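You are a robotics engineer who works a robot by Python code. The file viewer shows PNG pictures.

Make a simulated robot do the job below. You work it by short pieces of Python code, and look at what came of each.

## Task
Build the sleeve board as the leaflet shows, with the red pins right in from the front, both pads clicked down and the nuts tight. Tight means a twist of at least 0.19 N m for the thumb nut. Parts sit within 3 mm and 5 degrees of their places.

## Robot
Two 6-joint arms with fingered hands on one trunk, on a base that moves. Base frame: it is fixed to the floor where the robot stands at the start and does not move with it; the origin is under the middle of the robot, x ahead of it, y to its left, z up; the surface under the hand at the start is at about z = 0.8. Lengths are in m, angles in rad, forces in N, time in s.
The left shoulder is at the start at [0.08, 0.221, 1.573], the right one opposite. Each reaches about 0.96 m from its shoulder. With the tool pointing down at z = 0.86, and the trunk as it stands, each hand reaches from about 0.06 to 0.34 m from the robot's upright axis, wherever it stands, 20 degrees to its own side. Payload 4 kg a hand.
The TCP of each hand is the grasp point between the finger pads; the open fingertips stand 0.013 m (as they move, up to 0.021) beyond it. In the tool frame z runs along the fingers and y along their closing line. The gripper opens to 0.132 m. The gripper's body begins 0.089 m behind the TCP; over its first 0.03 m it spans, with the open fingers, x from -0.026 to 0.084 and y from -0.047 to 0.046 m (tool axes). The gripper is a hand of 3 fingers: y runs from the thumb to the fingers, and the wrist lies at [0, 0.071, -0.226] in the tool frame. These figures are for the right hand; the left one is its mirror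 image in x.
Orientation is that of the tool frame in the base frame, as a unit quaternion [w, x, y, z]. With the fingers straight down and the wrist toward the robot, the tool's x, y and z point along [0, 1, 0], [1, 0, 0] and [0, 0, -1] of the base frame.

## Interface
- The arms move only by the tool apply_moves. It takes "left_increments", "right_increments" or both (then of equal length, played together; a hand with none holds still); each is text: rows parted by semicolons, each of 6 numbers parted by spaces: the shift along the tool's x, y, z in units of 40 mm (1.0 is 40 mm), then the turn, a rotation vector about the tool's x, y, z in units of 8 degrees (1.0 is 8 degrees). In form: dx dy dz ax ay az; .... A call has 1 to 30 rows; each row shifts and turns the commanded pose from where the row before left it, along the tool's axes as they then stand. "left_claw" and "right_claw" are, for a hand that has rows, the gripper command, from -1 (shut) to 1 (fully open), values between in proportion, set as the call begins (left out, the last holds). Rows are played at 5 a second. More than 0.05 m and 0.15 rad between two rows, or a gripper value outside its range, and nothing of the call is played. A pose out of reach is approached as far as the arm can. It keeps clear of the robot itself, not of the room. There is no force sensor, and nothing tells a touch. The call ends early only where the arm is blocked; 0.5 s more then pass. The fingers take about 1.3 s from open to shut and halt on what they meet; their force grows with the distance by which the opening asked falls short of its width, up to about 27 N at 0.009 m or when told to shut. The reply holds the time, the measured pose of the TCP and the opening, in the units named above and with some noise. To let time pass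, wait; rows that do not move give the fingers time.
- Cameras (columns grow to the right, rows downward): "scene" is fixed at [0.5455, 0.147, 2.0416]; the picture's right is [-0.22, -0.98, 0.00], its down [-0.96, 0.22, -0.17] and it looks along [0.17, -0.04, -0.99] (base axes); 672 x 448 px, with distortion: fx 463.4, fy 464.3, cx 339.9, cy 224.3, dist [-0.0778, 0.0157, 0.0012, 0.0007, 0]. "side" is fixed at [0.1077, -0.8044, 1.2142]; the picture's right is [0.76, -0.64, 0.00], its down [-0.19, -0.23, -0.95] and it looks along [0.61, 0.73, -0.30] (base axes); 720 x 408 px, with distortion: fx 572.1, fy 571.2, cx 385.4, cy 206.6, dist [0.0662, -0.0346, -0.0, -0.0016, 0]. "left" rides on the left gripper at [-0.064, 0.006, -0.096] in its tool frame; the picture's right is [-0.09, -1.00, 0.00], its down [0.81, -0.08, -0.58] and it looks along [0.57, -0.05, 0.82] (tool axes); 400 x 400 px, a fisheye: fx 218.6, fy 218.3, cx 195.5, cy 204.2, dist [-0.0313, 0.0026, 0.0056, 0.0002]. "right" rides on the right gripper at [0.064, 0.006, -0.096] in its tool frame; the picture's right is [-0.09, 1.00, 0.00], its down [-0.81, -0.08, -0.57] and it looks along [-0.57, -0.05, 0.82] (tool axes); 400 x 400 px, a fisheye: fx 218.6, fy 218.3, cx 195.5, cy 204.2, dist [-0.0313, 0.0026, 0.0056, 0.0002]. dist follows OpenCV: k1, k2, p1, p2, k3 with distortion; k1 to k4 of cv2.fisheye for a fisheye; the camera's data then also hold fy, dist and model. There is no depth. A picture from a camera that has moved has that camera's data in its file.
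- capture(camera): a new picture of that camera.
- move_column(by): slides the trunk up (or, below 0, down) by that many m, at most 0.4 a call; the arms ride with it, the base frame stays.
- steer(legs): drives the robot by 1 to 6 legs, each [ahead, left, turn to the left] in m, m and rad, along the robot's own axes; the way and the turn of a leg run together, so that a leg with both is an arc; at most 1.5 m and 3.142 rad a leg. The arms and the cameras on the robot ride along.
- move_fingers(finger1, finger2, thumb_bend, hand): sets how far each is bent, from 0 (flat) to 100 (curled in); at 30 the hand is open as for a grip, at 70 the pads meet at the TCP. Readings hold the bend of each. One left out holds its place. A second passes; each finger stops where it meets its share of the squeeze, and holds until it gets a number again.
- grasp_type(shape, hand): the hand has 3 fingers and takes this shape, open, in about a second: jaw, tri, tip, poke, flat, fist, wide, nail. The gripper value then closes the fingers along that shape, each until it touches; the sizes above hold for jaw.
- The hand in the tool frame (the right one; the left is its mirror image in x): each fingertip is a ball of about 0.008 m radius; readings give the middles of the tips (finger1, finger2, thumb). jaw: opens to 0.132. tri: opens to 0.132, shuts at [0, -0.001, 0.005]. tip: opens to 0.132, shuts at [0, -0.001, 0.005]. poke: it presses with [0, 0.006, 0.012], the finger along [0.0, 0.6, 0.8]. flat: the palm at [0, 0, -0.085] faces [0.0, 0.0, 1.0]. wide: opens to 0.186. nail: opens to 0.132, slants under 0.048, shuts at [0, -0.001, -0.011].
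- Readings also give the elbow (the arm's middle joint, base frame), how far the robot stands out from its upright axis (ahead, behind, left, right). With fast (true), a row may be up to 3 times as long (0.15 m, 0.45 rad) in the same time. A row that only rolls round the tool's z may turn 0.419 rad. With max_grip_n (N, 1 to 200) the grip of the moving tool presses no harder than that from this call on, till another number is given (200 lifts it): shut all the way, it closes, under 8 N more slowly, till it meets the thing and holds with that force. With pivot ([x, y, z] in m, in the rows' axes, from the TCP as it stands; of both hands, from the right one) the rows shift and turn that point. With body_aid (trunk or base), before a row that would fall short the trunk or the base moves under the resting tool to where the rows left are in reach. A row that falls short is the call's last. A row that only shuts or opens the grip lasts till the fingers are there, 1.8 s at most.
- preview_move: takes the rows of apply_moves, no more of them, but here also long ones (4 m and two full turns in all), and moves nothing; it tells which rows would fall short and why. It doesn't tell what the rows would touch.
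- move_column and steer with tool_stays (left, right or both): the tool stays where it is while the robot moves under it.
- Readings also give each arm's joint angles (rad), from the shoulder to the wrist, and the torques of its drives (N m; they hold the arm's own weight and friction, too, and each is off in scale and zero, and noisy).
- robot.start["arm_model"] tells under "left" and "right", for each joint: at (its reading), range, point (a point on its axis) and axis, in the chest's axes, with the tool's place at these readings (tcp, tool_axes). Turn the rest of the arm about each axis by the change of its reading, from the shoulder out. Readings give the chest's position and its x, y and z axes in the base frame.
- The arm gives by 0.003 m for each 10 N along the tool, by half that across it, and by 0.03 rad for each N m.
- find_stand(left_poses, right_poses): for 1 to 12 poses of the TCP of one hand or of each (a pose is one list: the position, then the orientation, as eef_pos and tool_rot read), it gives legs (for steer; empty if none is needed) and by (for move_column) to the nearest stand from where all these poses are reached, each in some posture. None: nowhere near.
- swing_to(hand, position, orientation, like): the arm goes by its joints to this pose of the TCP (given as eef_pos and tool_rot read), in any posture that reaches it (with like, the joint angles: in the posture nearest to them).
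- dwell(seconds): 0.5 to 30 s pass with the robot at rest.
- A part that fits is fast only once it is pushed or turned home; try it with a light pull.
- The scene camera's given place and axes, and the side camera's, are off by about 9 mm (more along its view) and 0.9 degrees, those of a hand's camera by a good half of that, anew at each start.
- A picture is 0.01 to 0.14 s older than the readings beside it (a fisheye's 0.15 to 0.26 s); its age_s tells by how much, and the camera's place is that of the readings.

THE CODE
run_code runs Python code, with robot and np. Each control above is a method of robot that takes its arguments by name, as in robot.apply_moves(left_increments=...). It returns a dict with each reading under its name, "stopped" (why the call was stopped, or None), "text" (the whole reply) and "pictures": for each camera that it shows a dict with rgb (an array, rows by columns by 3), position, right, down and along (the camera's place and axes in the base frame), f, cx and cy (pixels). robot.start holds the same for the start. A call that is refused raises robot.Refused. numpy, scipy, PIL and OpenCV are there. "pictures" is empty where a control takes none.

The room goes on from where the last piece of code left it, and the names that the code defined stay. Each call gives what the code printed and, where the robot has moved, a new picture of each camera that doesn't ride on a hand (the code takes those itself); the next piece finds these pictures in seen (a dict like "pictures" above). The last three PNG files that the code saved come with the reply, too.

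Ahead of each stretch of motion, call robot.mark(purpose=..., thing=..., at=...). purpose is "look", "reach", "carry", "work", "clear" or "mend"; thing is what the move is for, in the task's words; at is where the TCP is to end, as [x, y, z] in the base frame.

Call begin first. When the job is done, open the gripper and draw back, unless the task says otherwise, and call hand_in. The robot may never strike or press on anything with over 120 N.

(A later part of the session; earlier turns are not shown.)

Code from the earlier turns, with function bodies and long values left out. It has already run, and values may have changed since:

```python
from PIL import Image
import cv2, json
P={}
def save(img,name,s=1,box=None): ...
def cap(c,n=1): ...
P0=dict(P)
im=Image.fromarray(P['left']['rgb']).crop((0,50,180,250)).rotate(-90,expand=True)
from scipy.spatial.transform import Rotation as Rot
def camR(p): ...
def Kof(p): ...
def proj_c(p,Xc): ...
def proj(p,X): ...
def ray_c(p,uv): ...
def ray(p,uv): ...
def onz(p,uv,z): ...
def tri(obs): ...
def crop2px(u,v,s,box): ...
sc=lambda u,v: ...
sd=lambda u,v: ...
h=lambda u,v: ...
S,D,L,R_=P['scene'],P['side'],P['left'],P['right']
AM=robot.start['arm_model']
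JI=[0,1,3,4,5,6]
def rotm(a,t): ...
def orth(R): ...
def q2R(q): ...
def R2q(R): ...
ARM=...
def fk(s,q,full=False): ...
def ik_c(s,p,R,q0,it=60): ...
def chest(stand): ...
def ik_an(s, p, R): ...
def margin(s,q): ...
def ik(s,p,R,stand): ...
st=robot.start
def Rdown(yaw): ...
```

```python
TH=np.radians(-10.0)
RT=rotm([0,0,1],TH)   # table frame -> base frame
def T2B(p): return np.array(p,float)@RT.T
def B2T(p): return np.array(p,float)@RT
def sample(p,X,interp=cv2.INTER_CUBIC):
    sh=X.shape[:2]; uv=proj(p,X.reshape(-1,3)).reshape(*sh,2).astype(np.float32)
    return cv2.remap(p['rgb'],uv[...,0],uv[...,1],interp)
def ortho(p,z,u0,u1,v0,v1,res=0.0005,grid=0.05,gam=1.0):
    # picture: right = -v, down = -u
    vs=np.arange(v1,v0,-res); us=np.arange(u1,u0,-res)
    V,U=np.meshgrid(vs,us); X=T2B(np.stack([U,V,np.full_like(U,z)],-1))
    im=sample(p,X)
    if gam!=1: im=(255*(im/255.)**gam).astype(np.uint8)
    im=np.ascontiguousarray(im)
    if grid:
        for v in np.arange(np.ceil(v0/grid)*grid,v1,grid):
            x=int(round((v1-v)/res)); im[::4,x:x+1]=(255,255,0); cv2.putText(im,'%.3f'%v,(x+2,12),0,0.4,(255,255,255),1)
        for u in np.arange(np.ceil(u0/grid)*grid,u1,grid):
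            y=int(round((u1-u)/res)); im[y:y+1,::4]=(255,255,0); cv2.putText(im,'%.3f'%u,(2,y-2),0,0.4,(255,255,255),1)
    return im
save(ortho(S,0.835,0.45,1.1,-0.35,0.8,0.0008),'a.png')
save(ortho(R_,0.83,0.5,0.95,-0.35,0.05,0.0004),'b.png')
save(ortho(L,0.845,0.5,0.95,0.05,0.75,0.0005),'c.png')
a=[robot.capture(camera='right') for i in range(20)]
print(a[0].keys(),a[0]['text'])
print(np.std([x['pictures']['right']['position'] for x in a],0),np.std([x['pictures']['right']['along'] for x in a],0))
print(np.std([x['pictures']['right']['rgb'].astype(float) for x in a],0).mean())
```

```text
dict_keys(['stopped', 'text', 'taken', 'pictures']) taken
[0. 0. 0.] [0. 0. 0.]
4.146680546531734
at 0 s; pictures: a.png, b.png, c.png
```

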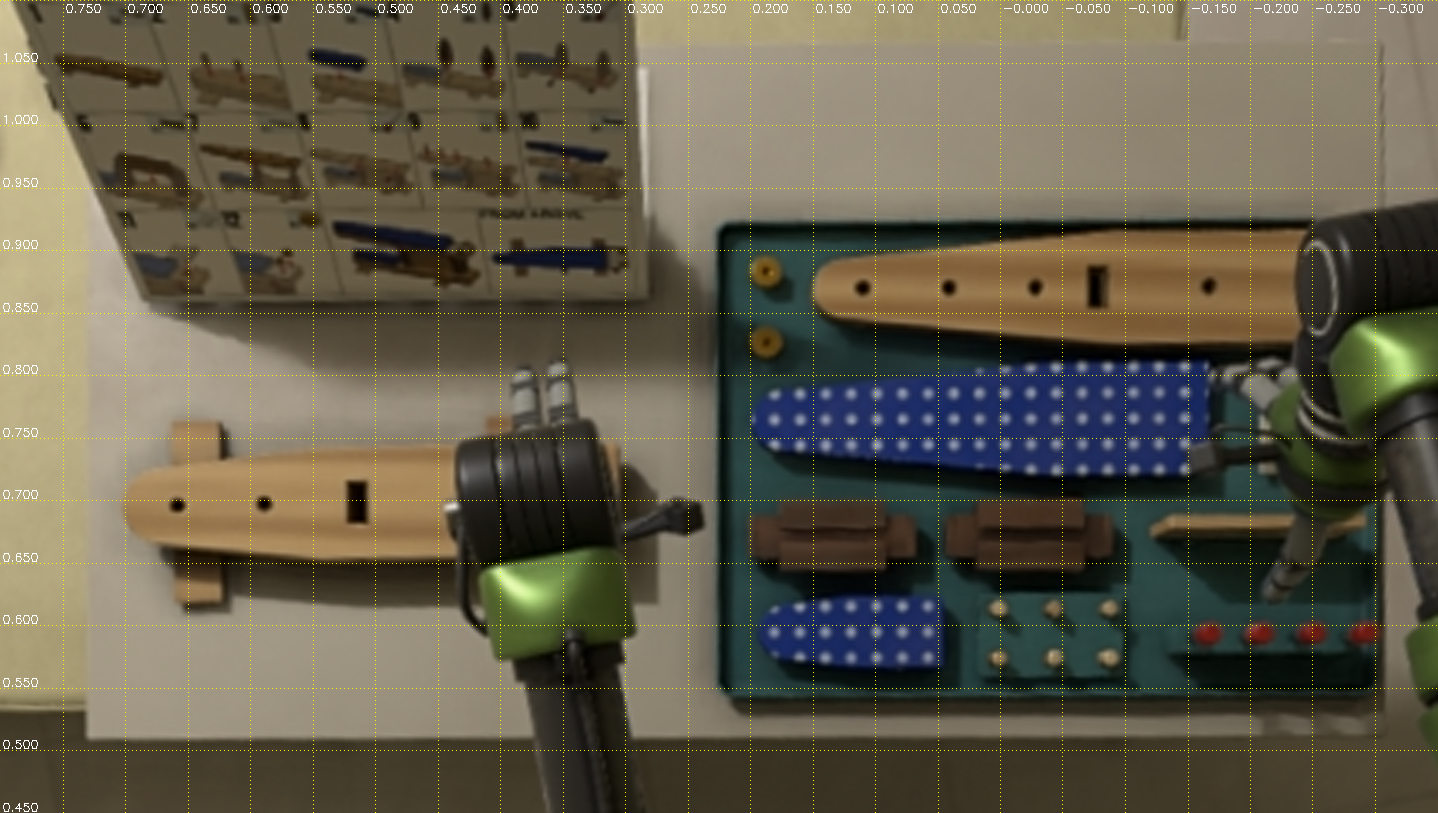

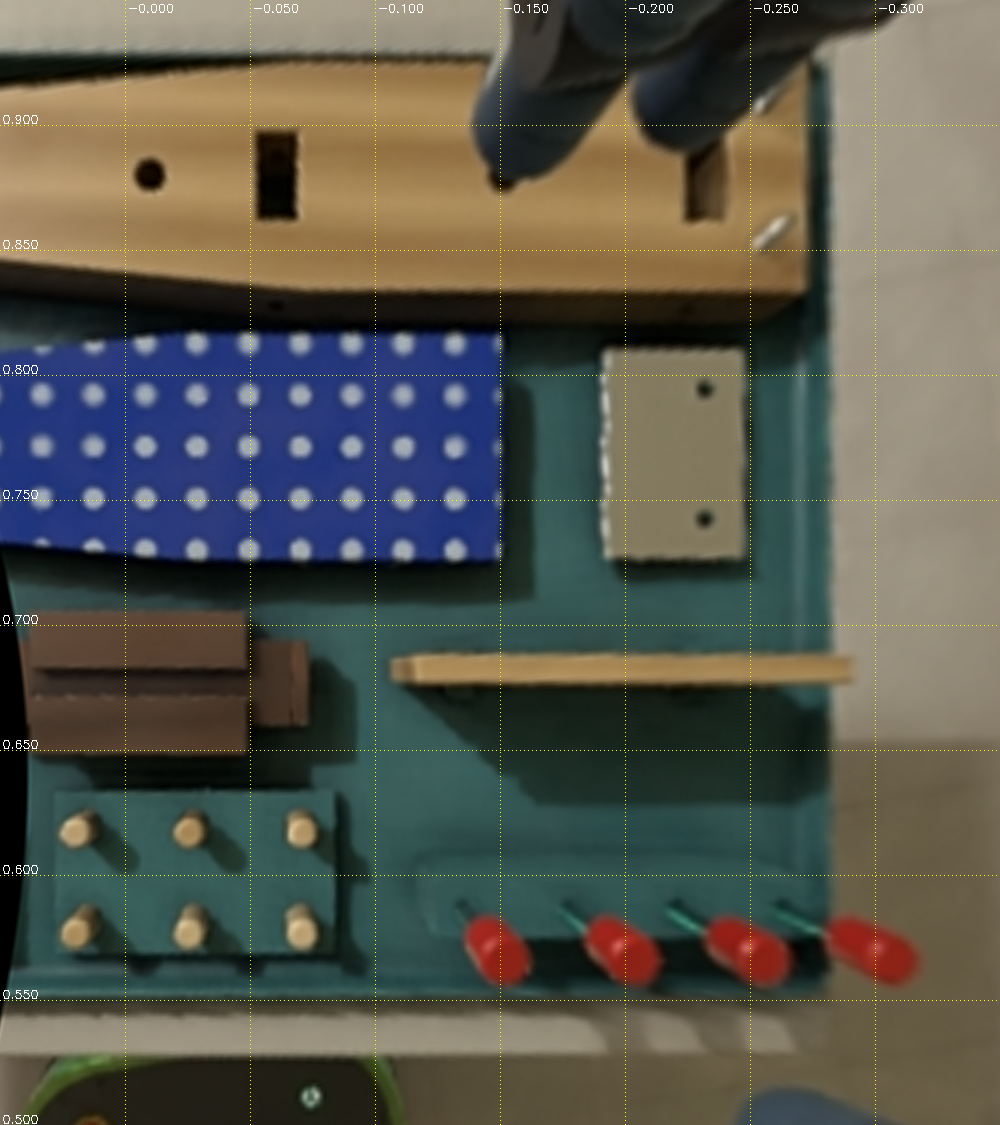

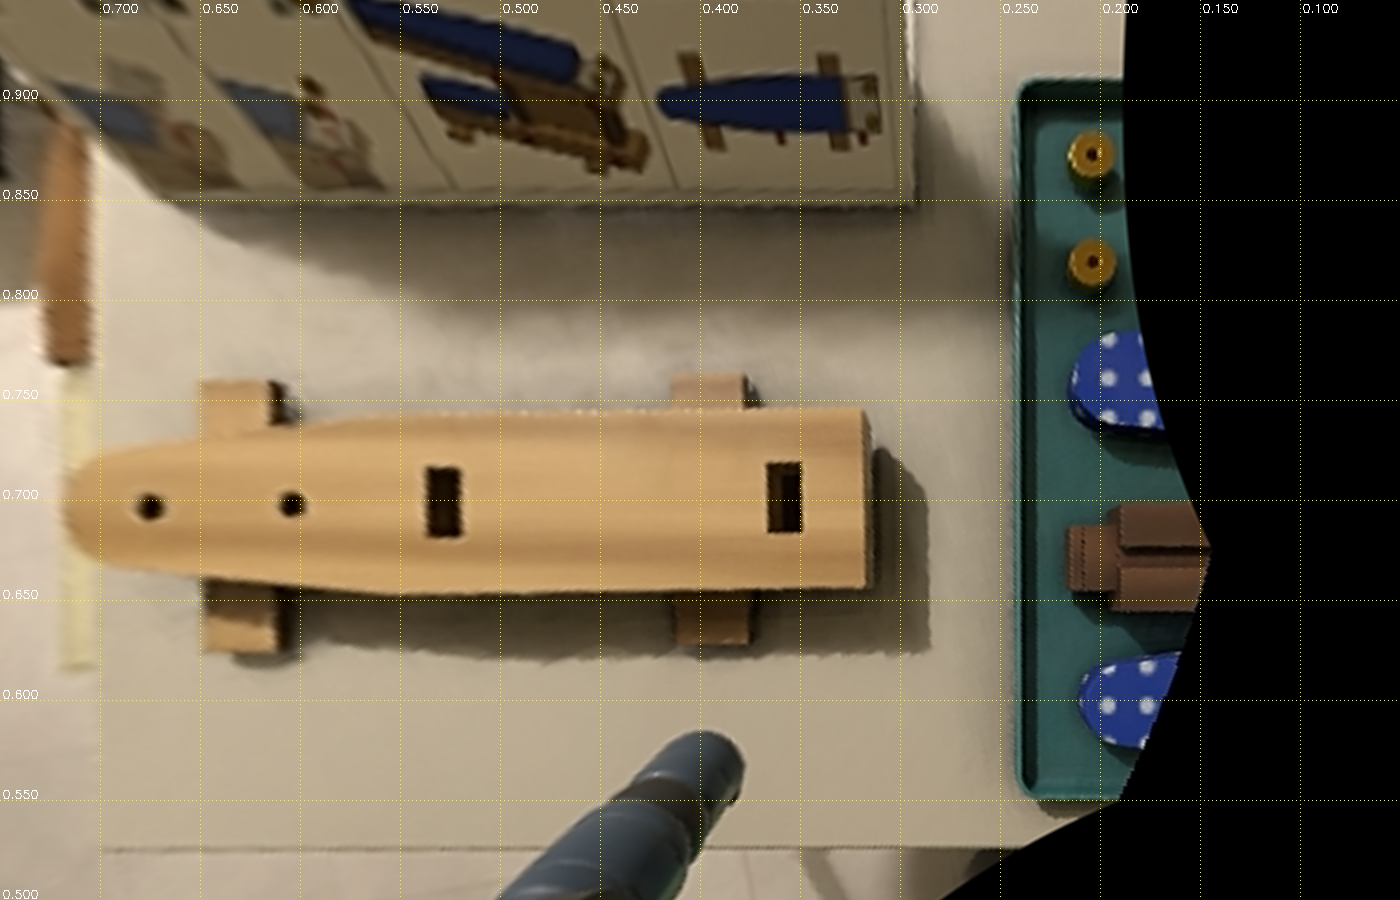

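```python
from scipy.spatial.transform import Slerp
from scipy.interpolate import PchipInterpolator
import pickle
LAST=dict(robot.start)
def nomcam(s):
    sg=1 if s=='right' else -1
    return np.array([sg*0.064,0.006,-0.096])
for s in ['left','right']:
    Rt=q2R(LAST[s+'_tool_rot']); p=P0[s]
    print(s,Rt.T@(p['position']-np.array(LAST[s+'_eef_pos']))); print(Rt.T@camR(p))
def Rt_(yaw,tau=0,pitch=0):
    # table frame: tool y azimuth yaw; tau = turn about tool y; pitch = turn about tool x
    return Rdown(yaw)@rotm([0,1,0],np.radians(tau))@rotm([1,0,0],np.radians(pitch))
def rows_from(p0,R0,poses):
    rows=[]; p=np.array(p0,float); R=R0
    for pp,RR in poses:
        rows.append(np.r_[R.T@(pp-p)/0.04,Rot.from_matrix(R.T@RR).as_rotvec()/np.radians(8)]); p,R=pp,RR
    return np.array(rows)
def txt(rows): return '; '.join(' '.join('%.4f'%x for x in r) for r in rows)
def path(p0,R0,wps,n=None,vmax=0.042,wmax=0.135,ease=2,smooth=True):
    # waypoints (pos,R) -> poses per row, flowing through the waypoints
    ps=[np.array(p0,float)]+[np.array(w[0],float) for w in wps]; Rs=[R0]+[w[1] for w in wps]
    seg=[max(np.linalg.norm(ps[i+1]-ps[i])/vmax,Rot.from_matrix(Rs[i].T@Rs[i+1]).magnitude()/wmax,1e-3) for i in range(len(wps))]
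    t=np.r_[0,np.cumsum(seg)]
    sl=Slerp(t,Rot.from_matrix(np.array(Rs)))
    if smooth and len(ps)>2: f=PchipInterpolator(t,np.array(ps))
    else: f=lambda x:np.stack([np.interp(x,t,np.array(ps)[:,k]) for k in range(3)],-1)
    tt=np.linspace(0,t[-1],600); pp=f(tt); RR=sl(tt)
    c=np.r_[0,np.cumsum(np.maximum(np.linalg.norm(np.diff(pp,axis=0),axis=1)/vmax,(RR[:-1].inv()*RR[1:]).magnitude()/wmax)+1e-9)]
    def prof(n):
        k=np.arange(n); return np.minimum(1,np.minimum((k+1)/(ease+0.5),(n-k)/(ease+0.5))) if ease else np.ones(n)
    if n is None:
        n=1
        while prof(n).sum()<c[-1]-1e-4: n+=1
    w=np.cumsum(prof(n)); w=w/w[-1]*c[-1]; ts=np.clip(np.interp(w,c,tt),0,t[-1])
    return [(f(x),sl(x).as_matrix()) for x in ts]
def cur_stand():
    c=B2T(LAST['chest position']); return [c[0],c[1],LAST['robot x, y, heading'][2]-TH,c[2]]
def cur_q(s): return np.array(LAST[s+'_joint angles'])[JI]
def follow(s,poses,stand,q0,verbose=True):
    q=np.array(q0,float); out=[]; worst=9; mx=0
    c,Rc=chest(stand)
    for i,(p,R) in enumerate(poses):
        so=ik(s,p,R,stand)
        if not so:
            if verbose: print(i,'out of reach',p)
            out.append(None); worst=-9; continue
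        best=None
        for x in so:
            x=x.copy()
            for j in (3,5): x[j]=q[j]+(x[j]-q[j]+np.pi)%(2*np.pi)-np.pi
            if best is None or np.abs(x-q).sum()<np.abs(best-q).sum(): best=x
        mx=max(mx,np.abs(best-q).max()); q=best; out.append(q); worst=min(worst,margin(s,q).min())
        if verbose: print(i,p.round(3),q.round(2),'m %.2f'%margin(s,q).min(),'elb',(Rc@fk(s,q,True)[2][2]+c).round(2))
    return q,worst,mx
def meas(s): return B2T(LAST[s+'_eef_pos']),RT.T@q2R(LAST[s+'_tool_rot'])
ST1=[0.175,0.28,0,1.32]
def show(s,p,R,stand):
    so=ik(s,np.array(p,float),R,stand); c,Rc=chest(stand)
    if not so: print(s,p,'OUT'); return
    print(s,p,so[0].round(2),'m %.2f'%margin(s,so[0]).min(),'B m %.2f'%margin(s,so[1]).min(),'elb',(Rc@fk(s,so[0],True)[2][2]+c).round(2))
for stn in [ST1,[0.19,0.26,0,1.3]]:
    print(stn)
    show('left',[0.615,0.01,0.83],Rt_(180),stn); show('left',[0.615,-0.035,0.83],Rt_(180),stn); show('left',[0.697,0.665,0.86],Rt_(-125),stn)
    show('right',[0.595,0.115,0.82],Rt_(180),stn); show('right',[0.697,0.62,0.855],Rt_(180),stn)
    print(Rt_(180,45)[:,2])
    show('right',[0.673,0.0,0.82],Rt_(180,45),stn); show('right',[0.697,0.527,0.9],Rt_(180,-45),stn)
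    show('left',[0.673,0.125,0.82],Rt_(180,-45),stn); show('left',[0.7,0.357,0.9],Rt_(180,45),stn)
print(cur_stand(),meas('left'),meas('right'))
```

```text
left [-0.0641  0.0066 -0.0973]
[[-0.0925  0.814   0.5735]
 [-0.9957 -0.0753 -0.0537]
 [-0.0006 -0.576   0.8175]]
right [ 0.0644  0.0064 -0.0977]
[[-0.0923 -0.8151 -0.572 ]
 [ 0.9957 -0.0753 -0.0534]
 [ 0.0005 -0.5744  0.8185]]
[0.175, 0.28, 0, 1.32]
left [0.615, 0.01, 0.83] [-1.03  0.55  1.22 -0.59 -1.4  -2.12] m 0.60 B m 0.31 elb [0.37 0.3  1.02]
left [0.615, -0.035, 0.83] [-1.07  0.69  0.99 -0.61 -1.34 -2.04] m 0.66 B m 0.33 elb [0.38 0.27 1.05]
left [0.697, 0.665, 0.86] [ 0.25  0.17  1.89 -0.43 -1.5  -2.53] m 0.47 B m 0.15 elb [0.35 0.53 0.96]
right [0.595, 0.115, 0.82] [-0.2  -0.23  2.2  -0.13 -1.29 -2.95] m 0.05 B m -0.15 elb [0.2  0.05 0.95]
right [0.697, 0.62, 0.855] [-0.98  1.03  0.42 -0.64 -1.1  -1.97] m 0.38 B m 0.36 elb [0.44 0.34 1.16]
[-0.     -0.7071 -0.7071]
right [0.673, 0.0, 0.82] [-0.28 -0.04  1.82 -0.84 -1.22 -3.1 ] m -0.10 B m 0.56 elb [0.27 0.07 0.94]
right [0.697, 0.527, 0.9] [-0.68  0.31  1.61  0.02 -0.93 -2.16] m 0.84 B m -0.26 elb [0.37 0.16 0.98]
left [0.673, 0.125, 0.82] OUT
left [0.7, 0.357, 0.9] [ 0.04  0.04  1.97  0.64 -1.24 -2.84] m 0.16 B m 0.37 elb [0.3  0.5  0.95]
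[0.19, 0.26, 0, 1.3]
left [0.615, 0.01, 0.83] [-1.03  0.49  1.39 -0.58 -1.49 -2.18] m 0.52 B m 0.31 elb [0.37 0.3  0.99]
left [0.615, -0.035, 0.83] [-1.07  0.6   1.19 -0.6  -1.45 -2.1 ] m 0.56 B m 0.32 elb [0.38 0.27 1.01]
left [0.697, 0.665, 0.86] [ 0.31  0.17  1.95 -0.4  -1.54 -2.6 ] m 0.40 B m 0.12 elb [0.36 0.51 0.94]
right [0.595, 0.115, 0.82] [-0.28 -0.24  2.27 -0.18 -1.36 -2.88] m 0.12 B m -0.10 elb [0.21 0.02 0.93]
right [0.697, 0.62, 0.855] [-1.01  1.08  0.36 -0.65 -1.12 -1.94] m 0.33 B m 0.33 elb [0.45 0.34 1.16]
[-0.     -0.7071 -0.7071]
right [0.673, 0.0, 0.82] [-0.34 -0.05  1.89 -0.85 -1.3  -3.1 ] m -0.10 B m 0.57 elb [0.28 0.05 0.92]
right [0.697, 0.527, 0.9] [-0.74  0.33  1.64 -0.03 -0.98 -2.1 ] m 0.90 B m -0.24 elb [0.38 0.15 0.96]
left [0.673, 0.125, 0.82] [-0.99  0.73  0.75 -0.99 -1.62 -2.43] m 0.38 B m 0.38 elb [0.42 0.25 1.05]
left [0.7, 0.357, 0.9] [ 0.1   0.03  2.05  0.67 -1.32 -2.84] m 0.16 B m 0.39 elb [0.31 0.49 0.93]
[np.float64(0.005711884967470806), np.float64(0.001007159430468196), np.float64(0.17553292519943295), np.float64(1.5731)] (array([0.6785, 0.3443, 1.0419]), array([[-0.1736,  0.8641,  0.4724],
       [ 0.9848,  0.1524,  0.0833],
       [ 0.    ,  0.4796, -0.8775]])) (array([ 0.6843, -0.1269,  1.0186]), array([[-0.1736,  0.9848, -0.0011],
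       [ 0.9848,  0.1736, -0.0016],
       [-0.0014, -0.0014, -1.    ]]))
at 0 s; pictures: none, as the robot has not moved
```

```python
ST1=[0.185,0.25,0,1.32]
def carry_stand(p,R,stA,stB):
    ca,Ra=chest(stA); cb,Rb=chest(stB); return cb+Rb@Ra.T@(np.array(p)-ca),Rb@Ra.T@R
st0=cur_stand()
tl=carry_stand([0.615,0.01,0.93],Rt_(180),ST1,st0); tr=carry_stand([0.58,-0.2,1.0],Rt_(105),ST1,st0)
print(tl[0],tr[0])
pl,Rl=meas('left'); pr,Rr=meas('right')
midl=((pl+tl[0])/2+np.array([0,0,0.02]),Rt_(-80,0,10)); 
PL=path(pl,Rl,[midl,tl],n=26); PR=path(pr,Rr,[tr],n=26)
follow('left',PL,st0,cur_q('left')); follow('right',PR,st0,cur_q('right'))
rl=rows_from(pl,Rl,PL); rr=rows_from(pr,Rr,PR)
print(np.linalg.norm(rl[:,3:],axis=1).max(),np.linalg.norm(rl[:,:3],axis=1).max())
x=robot.preview_move(left_increments=txt(rl),right_increments=txt(rr)); print(x)
```

```text
[ 0.471  -0.1602  1.1831] [ 0.4732 -0.3731  1.2531]
0 [0.675 0.337 1.045] [-0.02  0.65  0.97 -0.02 -1.83 -0.04] m 0.17 elb [0.29 0.27 1.3 ]
1 [0.669 0.321 1.052] [-0.05  0.65  1.   -0.07 -1.89 -0.11] m 0.11 elb [0.29 0.26 1.3 ]
2 [0.661 0.301 1.061] [-0.09  0.64  1.03 -0.14 -1.96 -0.2 ] m 0.05 elb [0.29 0.25 1.3 ]
3 [0.653 0.282 1.069] [-0.13  0.64  1.06 -0.21 -2.02 -0.31] m -0.01 elb [0.29 0.24 1.3 ]
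4 [0.645 0.262 1.077] [-0.17  0.64  1.08 -0.28 -2.06 -0.41] m -0.06 elb [0.29 0.23 1.3 ]
5 [0.636 0.242 1.084] [-0.22  0.64  1.1  -0.35 -2.11 -0.52] m -0.10 elb [0.29 0.22 1.3 ]
6 [0.628 0.222 1.092] [-0.27  0.64  1.12 -0.43 -2.14 -0.63] m -0.13 elb [0.29 0.21 1.3 ]
7 [0.62  0.202 1.099] [-0.32  0.64  1.13 -0.51 -2.16 -0.75] m -0.15 elb [0.29 0.2  1.3 ]
8 [0.612 0.182 1.106] [-0.37  0.65  1.13 -0.58 -2.18 -0.86] m -0.17 elb [0.29 0.18 1.3 ]
9 [0.603 0.161 1.112] [-0.42  0.65  1.13 -0.65 -2.19 -0.98] m -0.18 elb [0.29 0.17 1.3 ]
10 [0.595 0.141 1.119] [-0.47  0.66  1.13 -0.72 -2.19 -1.09] m -0.18 elb [0.29 0.16 1.3 ]
11 [0.587 0.121 1.125] [-0.52  0.66  1.13 -0.79 -2.18 -1.2 ] m -0.17 elb [0.29 0.14 1.3 ]
12 [0.578 0.1   1.13 ] [-0.57  0.67  1.12 -0.85 -2.17 -1.31] m -0.16 elb [0.28 0.13 1.3 ]
13 [0.57  0.079 1.136] [-0.62  0.65  1.16 -0.88 -2.14 -1.41] m -0.14 elb [0.27 0.12 1.3 ]
14 [0.561 0.058 1.141] [-0.67  0.62  1.23 -0.9  -2.11 -1.51] m -0.10 elb [0.26 0.11 1.29]
15 [0.552 0.038 1.146] [-0.71  0.6   1.29 -0.9  -2.07 -1.6 ] m -0.06 elb [0.25 0.11 1.29]
16 [0.544 0.017 1.151] [-0.75  0.58  1.34 -0.89 -2.03 -1.69] m -0.02 elb [0.24 0.1  1.28]
17 [ 0.535 -0.005  1.156] [-0.79  0.56  1.39 -0.88 -1.98 -1.77] m 0.02 elb [0.23 0.1  1.28]
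18 [ 0.526 -0.026  1.16 ] [-0.83  0.55  1.43 -0.86 -1.94 -1.85] m 0.07 elb [0.22 0.09 1.27]
19 [ 0.517 -0.047  1.165] [-0.86  0.54  1.47 -0.83 -1.89 -1.93] m 0.11 elb [0.22 0.09 1.27]
20 [ 0.509 -0.069  1.169] [-0.9   0.53  1.5  -0.79 -1.85 -2.  ] m 0.16 elb [0.21 0.08 1.27]
21 [ 0.5   -0.09   1.172] [-0.93  0.53  1.52 -0.75 -1.8  -2.07] m 0.20 elb [0.2  0.08 1.27]
22 [ 0.491 -0.112  1.176] [-0.96  0.53  1.53 -0.7  -1.76 -2.14] m 0.25 elb [0.2  0.07 1.27]
23 [ 0.482 -0.134  1.179] [-0.99  0.53  1.54 -0.65 -1.71 -2.22] m 0.30 elb [0.19 0.07 1.27]
24 [ 0.475 -0.151  1.182] [-1.01  0.54  1.55 -0.6  -1.67 -2.27] m 0.33 elb [0.19 0.07 1.27]
25 [ 0.471 -0.16   1.183] [-1.02  0.54  1.55 -0.58 -1.66 -2.3 ] m 0.35 elb [0.19 0.06 1.27]
0 [ 0.681 -0.131  1.022] [ 0.04  0.9   0.41 -0.05 -2.01 -0.07] m -0.01 elb [ 0.43 -0.16  1.37]
1 [ 0.674 -0.139  1.03 ] [ 0.04  0.81  0.61 -0.1  -2.12 -0.15] m -0.11 elb [ 0.41 -0.16  1.34]
2 [ 0.665 -0.149  1.04 ] [ 0.05  0.74  0.78 -0.17 -2.2  -0.26] m -0.19 elb [ 0.4  -0.17  1.32]
3 [ 0.657 -0.159  1.049] [ 0.06  0.68  0.91 -0.24 -2.25 -0.38] m -0.24 elb [ 0.38 -0.17  1.31]
4 [ 0.648 -0.169  1.059] [ 0.06  0.63  1.02 -0.32 -2.29 -0.51] m -0.28 elb [ 0.37 -0.17  1.29]
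5 [ 0.639 -0.179  1.069] [ 0.07  0.59  1.12 -0.4  -2.32 -0.64] m -0.31 elb [ 0.36 -0.18  1.28]
6 [ 0.631 -0.189  1.078] [ 0.08  0.55  1.21 -0.48 -2.33 -0.77] m -0.32 elb [ 0.35 -0.18  1.28]
7 [ 0.622 -0.2    1.088] [ 0.09  0.52  1.29 -0.55 -2.33 -0.91] m -0.33 elb [ 0.34 -0.18  1.27]
8 [ 0.613 -0.21   1.097] [ 0.09  0.48  1.38 -0.62 -2.33 -1.04] m -0.32 elb [ 0.33 -0.19  1.26]
9 [ 0.605 -0.22   1.107] [ 0.1   0.45  1.45 -0.68 -2.32 -1.16] m -0.31 elb [ 0.32 -0.19  1.25]
10 [ 0.596 -0.23   1.117] [ 0.12  0.43  1.53 -0.73 -2.3  -1.29] m -0.29 elb [ 0.31 -0.19  1.25]
11 [ 0.587 -0.24   1.126] [ 0.13  0.4   1.6  -0.77 -2.28 -1.41] m -0.27 elb [ 0.3  -0.19  1.24]
12 [ 0.579 -0.25   1.136] [ 0.14  0.37  1.67 -0.81 -2.25 -1.52] m -0.25 elb [ 0.29 -0.2   1.24]
13 [ 0.57  -0.26   1.145] [ 0.16  0.35  1.74 -0.83 -2.22 -1.63] m -0.22 elb [ 0.28 -0.2   1.23]
14 [ 0.561 -0.27   1.155] [ 0.17  0.33  1.8  -0.85 -2.19 -1.73] m -0.19 elb [ 0.27 -0.2   1.23]
15 [ 0.553 -0.28   1.165] [ 0.19  0.31  1.86 -0.85 -2.16 -1.84] m -0.15 elb [ 0.27 -0.21  1.23]
16 [ 0.544 -0.29   1.174] [ 0.21  0.29  1.92 -0.85 -2.13 -1.93] m -0.12 elb [ 0.26 -0.21  1.23]
17 [ 0.536 -0.3    1.184] [ 0.24  0.27  1.98 -0.84 -2.1  -2.03] m -0.09 elb [ 0.25 -0.21  1.22]
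18 [ 0.527 -0.311  1.194] [ 0.26  0.25  2.04 -0.82 -2.07 -2.12] m -0.06 elb [ 0.25 -0.21  1.22]
19 [ 0.518 -0.321  1.203] [ 0.29  0.24  2.09 -0.79 -2.04 -2.22] m -0.04 elb [ 0.24 -0.22  1.22]
20 [ 0.51  -0.331  1.213] [ 0.32  0.23  2.14 -0.76 -2.02 -2.31] m -0.01 elb [ 0.24 -0.22  1.22]
21 [ 0.501 -0.341  1.222] [ 0.36  0.22  2.19 -0.72 -2.   -2.4 ] m 0.01 elb [ 0.24 -0.22  1.22]
22 [ 0.492 -0.351  1.232] [ 0.39  0.22  2.24 -0.67 -1.98 -2.49] m 0.02 elb [ 0.23 -0.23  1.22]
23 [ 0.484 -0.361  1.242] [ 0.44  0.22  2.28 -0.61 -1.97 -2.58] m 0.03 elb [ 0.23 -0.23  1.22]
24 [ 0.477 -0.369  1.249] [ 0.47  0.22  2.31 -0.56 -1.97 -2.65] m 0.04 elb [ 0.23 -0.24  1.22]
25 [ 0.473 -0.373  1.253] [ 0.49  0.22  2.32 -0.54 -1.97 -2.68] m 0.04 elb [ 0.23 -0.24  1.22]
0.9562956761844942 0.595536672867856
{'stopped': None, 'text': 'left hand would fall short: row 4, 5, 6, 7, 8, 9, 10, 11, 12, 25 (row 4: joint 5 at its end (1 is at the shoulder); short by 0.005 m and 0.017 rad; no clear posture reaches the last pose from here; it does with the base 0.0 m ahead and -0.1 to the left; with body_aid the robot looks for a place from which the rows are in reach)\nright hand would fall short: row 1, 2, 3, 4, 5, 6, 7, 8, 9, 10, 11, 12, 13, 14, 15, 16, 17, 18, 19, 20, 21, 22, 23, 24, 25, 26 (row 1: joint 5 at its end (1 is at the shoulder); short by 0.006 m and 0.017 rad; another posture of the arm reaches the last pose; with body_aid the robot looks for a place from which the rows are in reach)\nleft fingertips at the last pose, as now bent (base frame): [[0.361, -0.228, 1.18], [0.361, -0.252, 1.18], [0.51, -0.239, 1.181]]\nright fingertips at the last pose, as now bent (base frame): [[0.366, -0.381, 1.25], [0.389, -0.375, 1.25], [0.417, -0.522, 1.251]]', 'left hand would fall short': 'row 4, 5,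 6, 7, 8, 9, 10, 11, 12, 25 (row 4: joint 5 at its end (1 is at the shoulder); short by 0.005 m and 0.017 rad; no clear posture reaches the last pose from here; it does with the base 0.0 m ahead and -0.1 to the left; with body_aid the robot looks for a place from which the rows are in reach)', 'right hand would fall short': 'row 1, 2, 3, 4, 5, 6, 7, 8, 9, 10, 11, 12, 13, 14, 15, 16, 17, 18, 19, 20, 21, 22, 23, 24, 25, 26 (row 1: joint 5 at its end (1 is at the shoulder); short by 0.006 m and 0.017 rad; another posture of the arm reaches the last pose; with body_aid the robot looks for a place from which the rows are in reach)', 'left fingertips at the last pose, as now bent (base frame)': [[0.361, -0.228, 1.18], [0.361, -0.252, 1.18], [0.51, -0.239, 1.181]], 'right fingertips at the last pose, as now bent (base frame)': [[0.366, -0.381, 1.25], [0.389, -0.375, 1.25], [0.417, -0.522, 1.251]], 'pictures': {}}
at 0 s; pictures: scene, side
```

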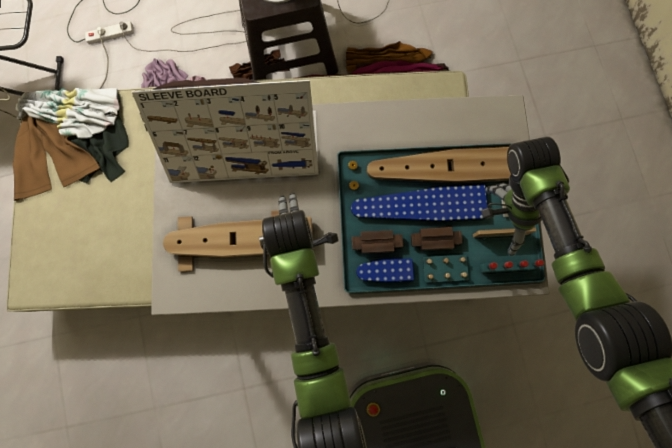

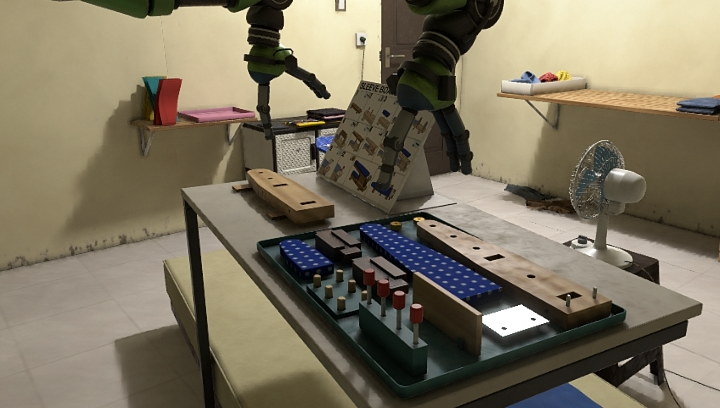

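```python
def fkT(s,q,stand):
    c,Rc=chest(stand); p,R=fk(s,q); return Rc@p+c,Rc@R
def near_ik(s,p,R,stand,q0=None,cfg=None):
    so=ik(s,p,R,stand)
    if not so: raise Exception('out of reach %s %s'%(s,p))
    if cfg is not None: x=so[cfg]
    else: x=min(so,key=lambda x:np.abs(x-q0).sum()+10*max(0,-margin(s,x).min()))
    c,Rc=chest(stand); y,e=ik_c(s,Rc.T@(np.array(p)-c),Rc.T@R,x)
    return y if e<1e-3 else x
def jway(s,p0,R0,q0,p1,R1,stand,cfg=None,k=12,lift=0.0):
    q1=near_ik(s,p1,R1,stand,q0,cfg)
    a,Ra=fkT(s,q0,stand); b,Rb=fkT(s,q1,stand); out=[]
    for t in np.linspace(0,1,k+1)[1:]:
        p,R=fkT(s,q0+(q1-q0)*t,stand)
        dR=Rot.from_rotvec((1-t)*Rot.from_matrix(R0@Ra.T).as_rotvec()+t*Rot.from_matrix(R1@Rb.T).as_rotvec()).as_matrix()
        out.append((p+(1-t)*(p0-a)+t*(np.array(p1)-b)+np.array([0,0,lift*np.sin(np.pi*t)]),dR@R))
    return out,q1
def prev(**k):
    x=robot.preview_move(**k); print(x['text'])
tl=carry_stand([0.615,0.07,0.95],Rt_(180),ST1,st0); tr=carry_stand([0.62,-0.3,0.98],Rt_(100),ST1,st0)
wl,q1=jway('left',pl,Rl,cur_q('left'),*tl,st0,0); wr,q2=jway('right',pr,Rr,cur_q('right'),*tr,st0,0)
print(q1,q2)
PL=path(pl,Rl,wl,n=25); PR=path(pr,Rr,wr,n=25)
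print(follow('left',PL,st0,cur_q('left'),False),follow('right',PR,st0,cur_q('right'),False))
print(np.array([np.r_[a[0],b[0]] for a,b in zip(PL,PR)])[::3])
rl=rows_from(pl,Rl,PL); rr=rows_from(pr,Rr,PR)
print(np.linalg.norm(rl[:,3:],axis=1).max(),np.linalg.norm(rr[:,3:],axis=1).max())
prev(left_increments=txt(rl),right_increments=txt(rr))
```

```text
[-0.9534  0.446   1.7722 -0.5577 -1.7396 -2.421 ] [ 0.6406  0.3668  2.0087 -0.4721 -1.8026 -2.6344]
(array([-0.9524,  0.4446,  1.7721, -0.5571, -1.7379, -2.4209]), np.float64(0.2042714177523297), np.float64(0.11080959437742699)) (array([ 0.6401,  0.3665,  2.0085, -0.4722, -1.8022, -2.6339]), -9, np.float64(0.11983889437380268))
[[ 0.6822  0.3332  1.045   0.6892 -0.1296  1.0202]
 [ 0.6967  0.2543  1.0668  0.7173 -0.1524  1.0357]
 [ 0.6933  0.1696  1.0892  0.734  -0.1846  1.06  ]
 [ 0.6712  0.091   1.1099  0.7344 -0.225   1.0889]
 [ 0.6347  0.0236  1.1286  0.7173 -0.2725  1.1194]
 [ 0.5892 -0.0295  1.1462  0.683  -0.3256  1.1498]
 [ 0.5402 -0.0672  1.1642  0.6336 -0.3811  1.1803]
 [ 0.4926 -0.091   1.1849  0.5758 -0.432   1.2103]
 [ 0.4605 -0.1011  1.2031  0.5301 -0.4646  1.2331]]
0.9749008455130793 0.6343347444732264
every row is in reach
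left fingertips at the last pose, as now bent (base frame): [[0.361, -0.168, 1.2], [0.361, -0.192, 1.2], [0.51, -0.179, 1.201]]
right fingertips at the last pose, as now bent (base frame): [[0.412, -0.478, 1.23], [0.436, -0.474, 1.23], [0.45, -0.623, 1.231]]
at 0 s; pictures: scene, side
```

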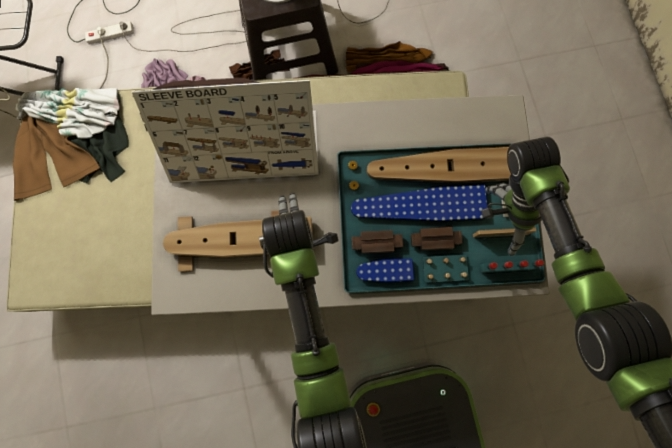

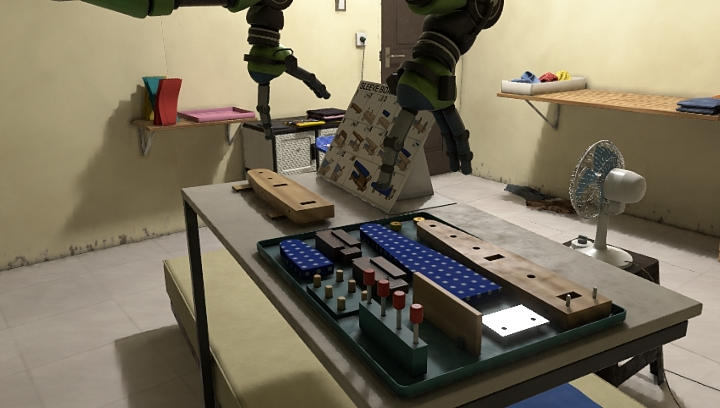

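```python
VIEWS=[dict(name='v0',cam=c,pic=P0[c],read={k:v for k,v in robot.start.items() if k not in('pictures','arm_model')}) for c in P0]
LOG=[]
def upd(x,quiet=False):
    global LAST
    LAST={**LAST,**{k:v for k,v in x.items() if k!='pictures'}}
    LOG.append({k:v for k,v in x.items() if k!='pictures'})
    if x.get('stopped'): print('STOPPED',x['stopped'])
    return x
def snap(name,cams=('left','right'),n=6):
    out={}
    for c in cams:
        p=cap(c,n); VIEWS.append(dict(name=name,cam=c,pic=p,read={k:v for k,v in LAST.items() if k not in('pictures','arm_model')})); out[c]=p
    return out
def mark(purpose,thing,at): robot.mark(purpose=purpose,thing=thing,at=[float(x) for x in T2B(at)])
mark('reach','dowel',[0.615,0.07,0.95])
x=upd(robot.grasp_type(shape='tip',hand='left')); print(x['text'])
x=upd(robot.apply_moves(left_increments=txt(rl),right_increments=txt(rr),left_claw=-0.45)); print(x['text'])
print(meas('left'),tl); print(meas('right'),tr)
V=snap('v1',('left','right','scene','side'))
save(np.hstack([V['left']['rgb'],V['right']['rgb']]),'a.png',2)
```

```text
clock: 0.9
left_eef_pos: [0.7275, 0.2216, 1.0419]
left_tool_rot: [0.173, 0.686, 0.685, 0.174]
left_grip_width: 0.1319
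left_shape: tip
left_bend: [30.0, 30.0, 30.0]
left_fingertips: [[-0.0126, 0.0738, 0.0053], [0.0116, 0.0734, 0.0051], [0.0, -0.0753, 0.0043]]
left_joint angles: [0.0, 0.639, 0.0, 0.991, 0.0, -1.827, 0.0]
left_joint torques: [-1.23, 22.34, 0.67, 7.48, 0.1, 0.02, -0.16]
left_elbow: [0.334, 0.2209, 1.2971]
right_eef_pos: [0.6523, -0.2443, 1.0187]
right_tool_rot: [-0.001, 0.707, 0.707, -0.001]
right_grip_width: 0.1316
right_shape: jaw
right_bend: [30.0, 30.0, 30.0]
right_fingertips: [[0.0116, 0.0732, 0.0048], [-0.0117, 0.0745, 0.0052], [-0.0002, -0.0745, 0.0043]]
right_joint angles: [0.035, 0.897, 0.0, 0.424, -0.026, -2.018, -0.038]
right_joint torques: [-0.89, 24.61, -1.09, 5.03, 0.48, -0.52, -0.04]
right_elbow: [0.3961, -0.2334, 1.3695]
trunk travel left (down, up): [-0.826, 0.014]
robot x, y, heading: [0.0031, -0.0004, 0.001]
stands out: [0.807, 0.29, 0.292, 0.295]
chest position: [0.0058, 0.0, 1.5731]
chest axes: [[1.0, 0.0, -0.0038], [0.0, 1.0, 0.0001], [0.0038, -0.0001, 1.0]]
clock: 7.3
left_eef_pos: [0.4341, -0.1803, 1.2048]
left_tool_rot: [0.001, -0.707, 0.707, 0.002]
left_grip_width: 0.0359
left_shape: tip
left_bend: [59.0, 59.0, 59.0]
left_fingertips: [[-0.0124, 0.0256, 0.005], [0.0119, 0.0262, 0.0051], [0.0003, -0.0277, 0.0044]]
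left_joint angles: [-0.958, 0.442, 0.0, 1.791, -0.565, -1.751, -2.428]
left_joint torques: [-0.38, 17.65, -0.09, 6.79, -0.31, 0.36, -0.23]
left_elbow: [0.1904, 0.061, 1.2532]
right_eef_pos: [0.438, -0.5476, 1.2349]
right_tool_rot: [0.002, -0.086, 0.996, 0.001]
right_grip_width: 0.1316
right_shape: jaw
right_bend: [30.0, 30.0, 30.0]
right_fingertips: [[0.0116, 0.0732, 0.0048], [-0.0117, 0.0745, 0.0052], [-0.0002, -0.0745, 0.0043]]
right_joint angles: [0.644, 0.36, 0.0, 2.04, -0.468, -1.819, -2.639]
right_joint torques: [-0.48, 16.83, -1.18, 5.19, 0.1, 0.49, -0.14]
right_elbow: [0.2139, -0.323, 1.2338]
left joints allow a turn about the tool's z of: [0.698, -0.524]
right joints allow a turn about the tool's z of: [0.524, -0.349]
trunk travel left (down, up): [-0.826, 0.014]
robot x, y, heading: [0.0031, -0.0004, 0.001]
stands out: [0.501, 0.29, 0.318, 0.635]
chest position: [0.0038, -0.0036, 1.5733]
chest axes: [[1.0, 0.0, -0.0022], [0.0, 1.0, 0.0018], [0.0022, -0.0018, 1.0]]
(array([ 0.4588, -0.1022,  1.2048]), array([[ 0.1736, -0.9848, -0.0021],
       [-0.9848, -0.1737,  0.0039],
       [-0.0042,  0.0014, -1.    ]])) (array([ 0.4605, -0.1011,  1.2031]), array([[ 0.1746, -0.9846,  0.    ],
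       [-0.9846, -0.1746,  0.    ],
       [ 0.    ,  0.    , -1.    ]]))
(array([ 0.5264, -0.4632,  1.2349]), array([[-0.9405, -0.3399,  0.0034],
       [-0.3399,  0.9405,  0.003 ],
       [-0.0042,  0.0016, -1.    ]])) (array([ 0.5301, -0.4646,  1.2331]), array([[-0.9394, -0.343 ,  0.    ],
       [-0.343 ,  0.9394,  0.    ],
       [ 0.    ,  0.    , -1.    ]]))
at 7 s; pictures: scene, side, a.png
```

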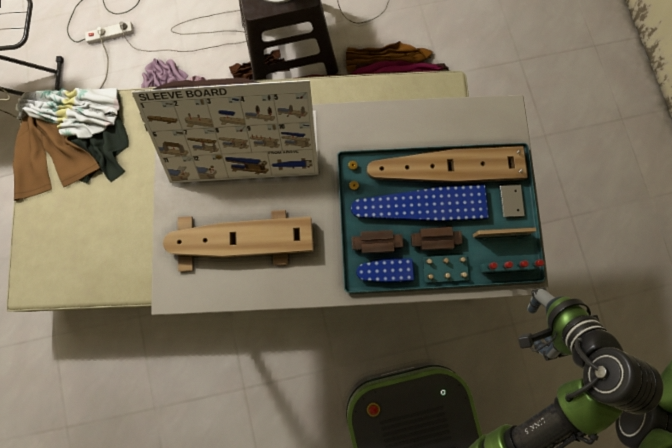

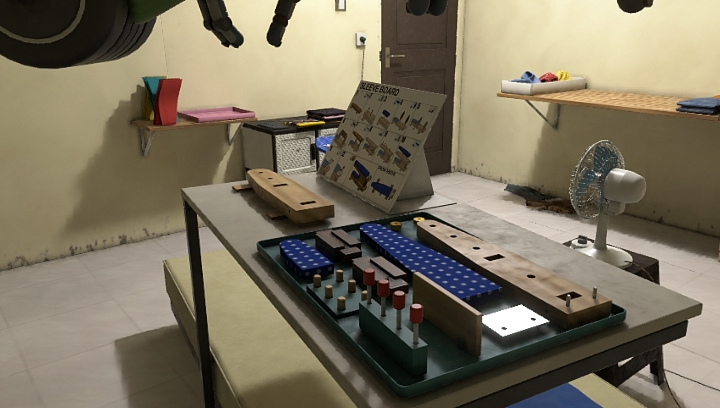

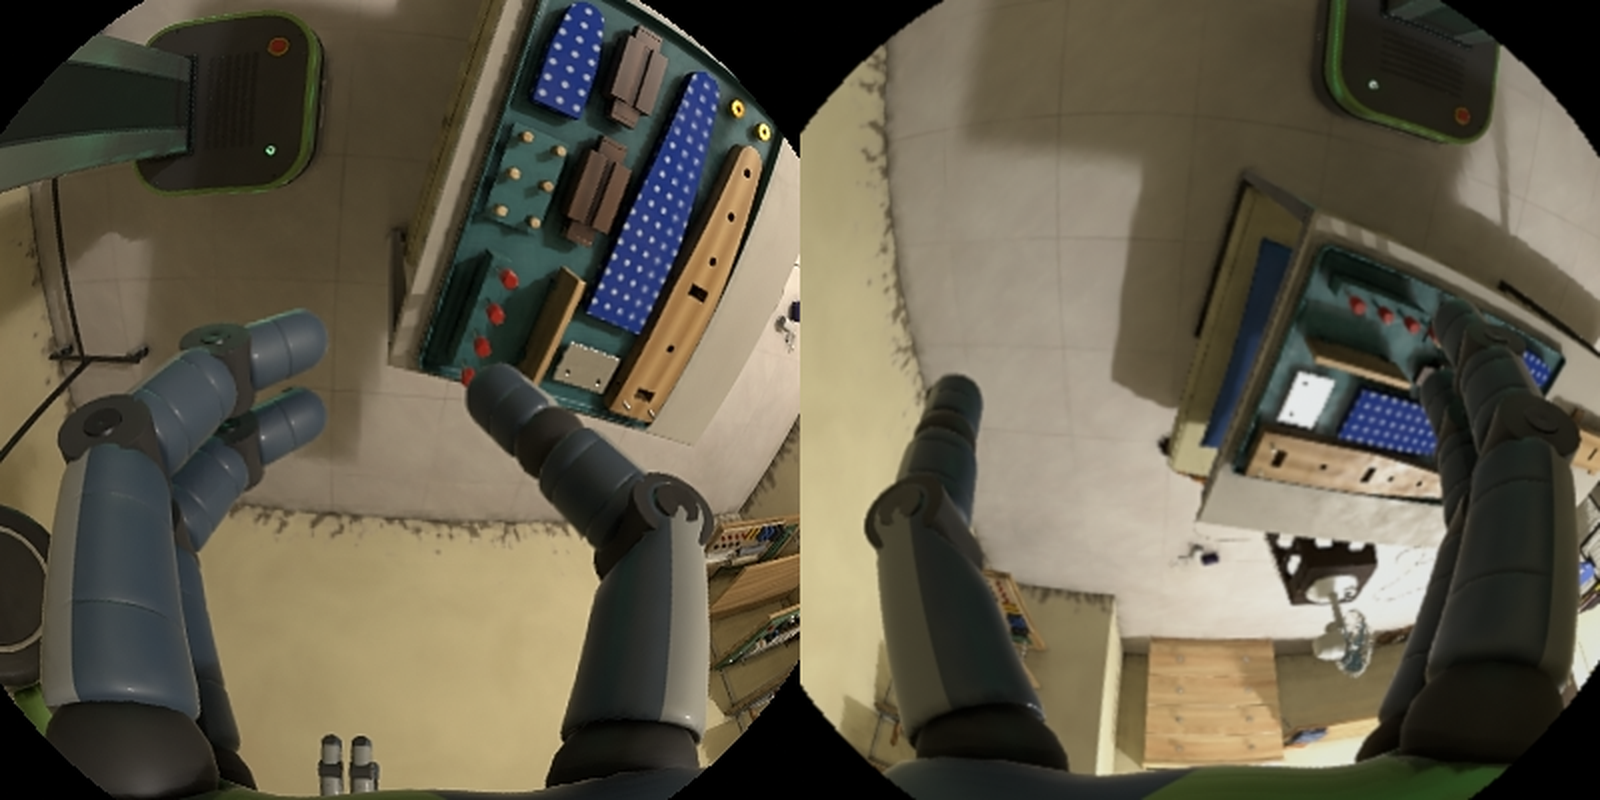

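```python
def base_now():
    b=LAST['robot x, y, heading']; p=B2T([b[0],b[1],0]); return np.array([p[0],p[1],b[2]-TH])
def leg_to(u,v,hd=0.0):
    b=base_now(); d=np.array([u-b[0],v-b[1],0]); dt=hd-b[2]
    k=np.sinc(dt/2/np.pi); l=rotm([0,0,1],-(b[2]+dt/2))@d/k
    return [float(l[0]),float(l[1]),float(dt)]
lg=leg_to(0.182,0.25); print(lg)
x=upd(robot.steer(legs=[lg])); print(base_now(),cur_stand(),meas('left')[0],meas('right')[0],x['clock'])
V=snap('v2',('left','right'))
save(np.hstack([V['left']['rgb'],V['right']['rgb']]),'a.png',2)
```

```text
[0.20034704875845918, 0.23351428471691055, -0.17553292519943295]
[0.1779 0.2485 0.0035] [np.float64(0.18541155029133483), np.float64(0.24938509782776477), np.float64(0.0035329251994329347), np.float64(1.5732)] [0.6162 0.0731 1.2045] [ 0.6212 -0.2942  1.2355] 9.9
at 10 s; pictures: scene, side, a.png
```

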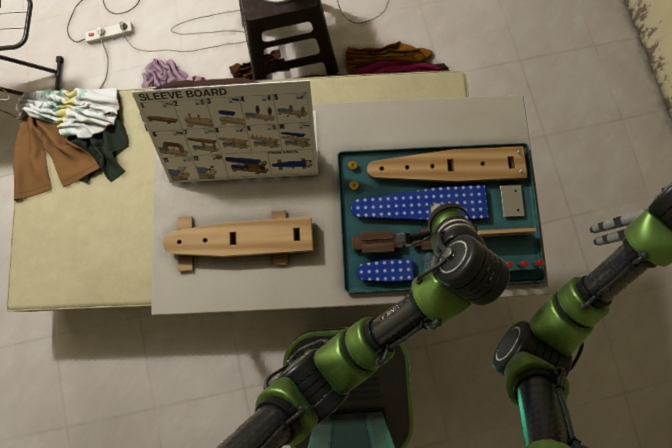

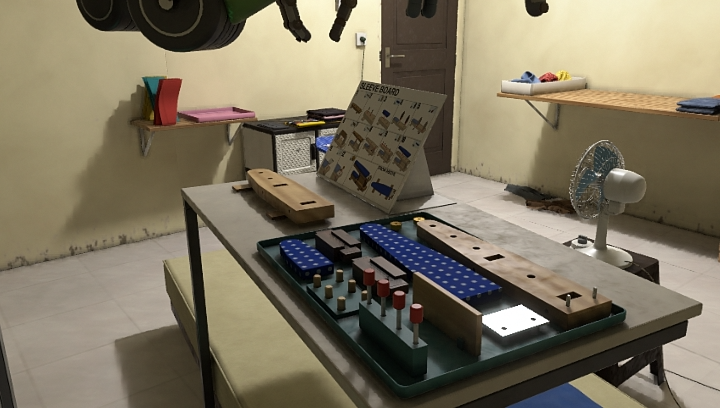

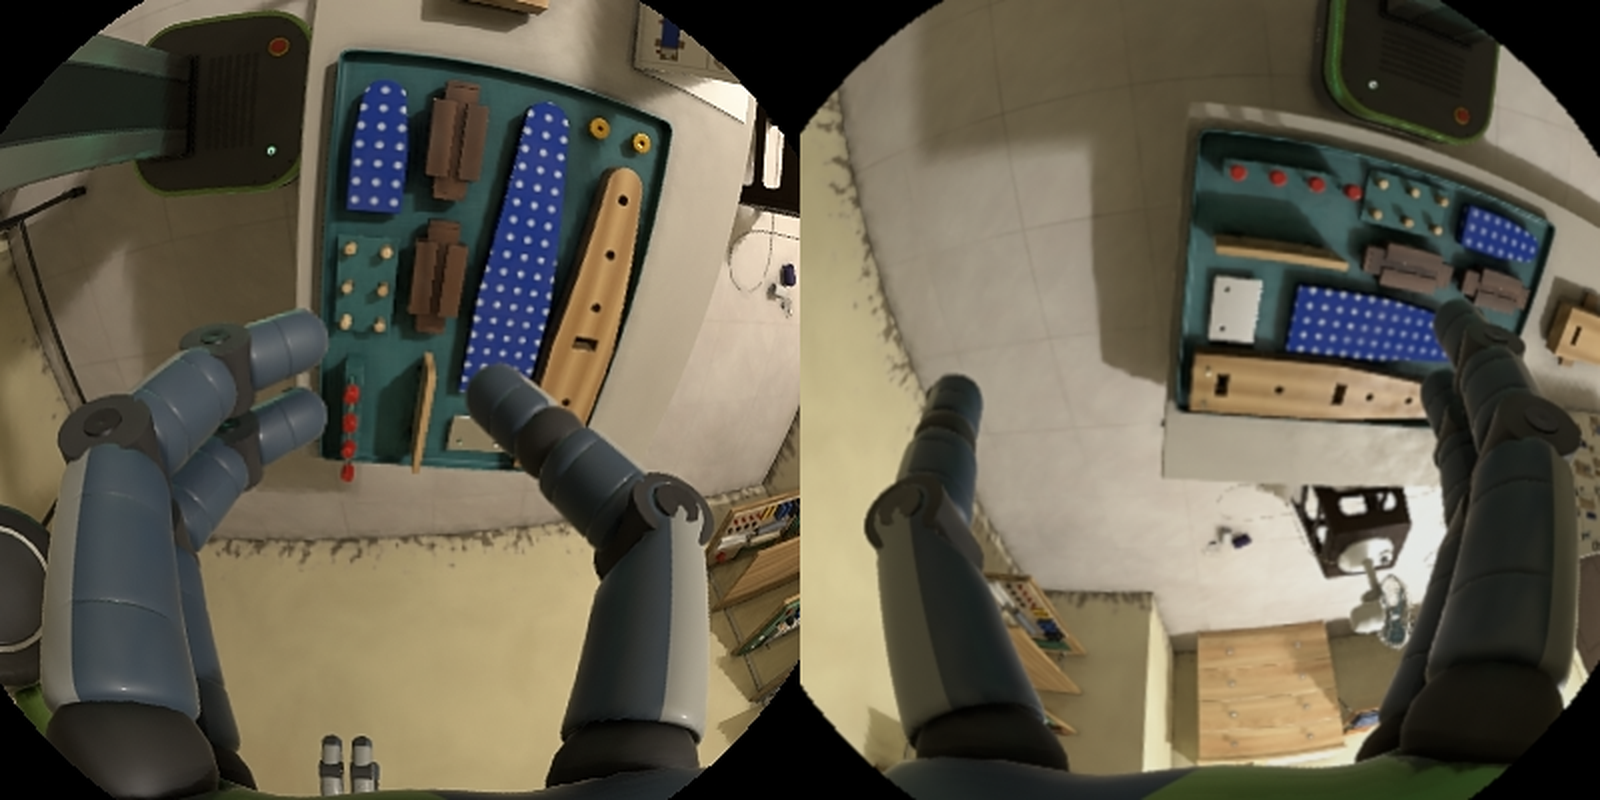

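```python
x=upd(robot.move_column(by=-0.253)); print(base_now(),cur_stand(),meas('left')[0],meas('right')[0],x['clock'])
V=snap('v3',('left','right','side','scene'))
save(np.hstack([V['left']['rgb'],V['right']['rgb']]),'a.png',2)
save(V['side'],'b.png',4,(250,40,560,300))
for v in VIEWS:
    s=v['cam']
    if s in('left','right'):
        Rt=q2R(v['read'][s+'_tool_rot']); p=v['pic']
        print(v['name'],s,Rt.T@(p['position']-np.array(v['read'][s+'_eef_pos'])),(Rt.T@camR(p)).ravel())
```

```text
[0.1778 0.2483 0.0035] [np.float64(0.18409062202171678), np.float64(0.24823829858355337), np.float64(0.0035329251994329347), np.float64(1.3214)] [0.6161 0.0714 0.9531] [ 0.6213 -0.2953  0.9829] 13.4
v0 left [-0.0641  0.0066 -0.0973] [-0.0925  0.814   0.5735 -0.9957 -0.0753 -0.0537 -0.0006 -0.576   0.8175]
v0 right [ 0.0644  0.0064 -0.0977] [-0.0923 -0.8151 -0.572   0.9957 -0.0753 -0.0534  0.0005 -0.5744  0.8185]
v1 left [-0.0645  0.0058 -0.0956] [-0.0916  0.8142  0.5732 -0.9958 -0.0758 -0.0514  0.0016 -0.5755  0.8178]
v1 right [ 0.0647  0.0054 -0.0968] [-0.0933 -0.8145 -0.5727  0.9956 -0.0763 -0.0537  0.     -0.5752  0.818 ]
v2 left [-0.0637  0.0051 -0.0959] [-0.0926  0.8156  0.5711 -0.9957 -0.0754 -0.0538 -0.0008 -0.5736  0.8191]
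v2 right [ 0.0627  0.0053 -0.0973] [-0.0916 -0.8146 -0.5727  0.9958 -0.0753 -0.0522 -0.0006 -0.5751  0.8181]
v3 left [-0.065   0.0058 -0.0959] [-0.0928  0.8158  0.5709 -0.9957 -0.0759 -0.0535 -0.0003 -0.5734  0.8193]
v3 right [ 0.0643  0.0068 -0.0977] [-0.0915 -0.815  -0.5722  0.9958 -0.0741 -0.0537  0.0013 -0.5747  0.8184]
at 13 s; pictures: scene, side, a.png, b.png
```

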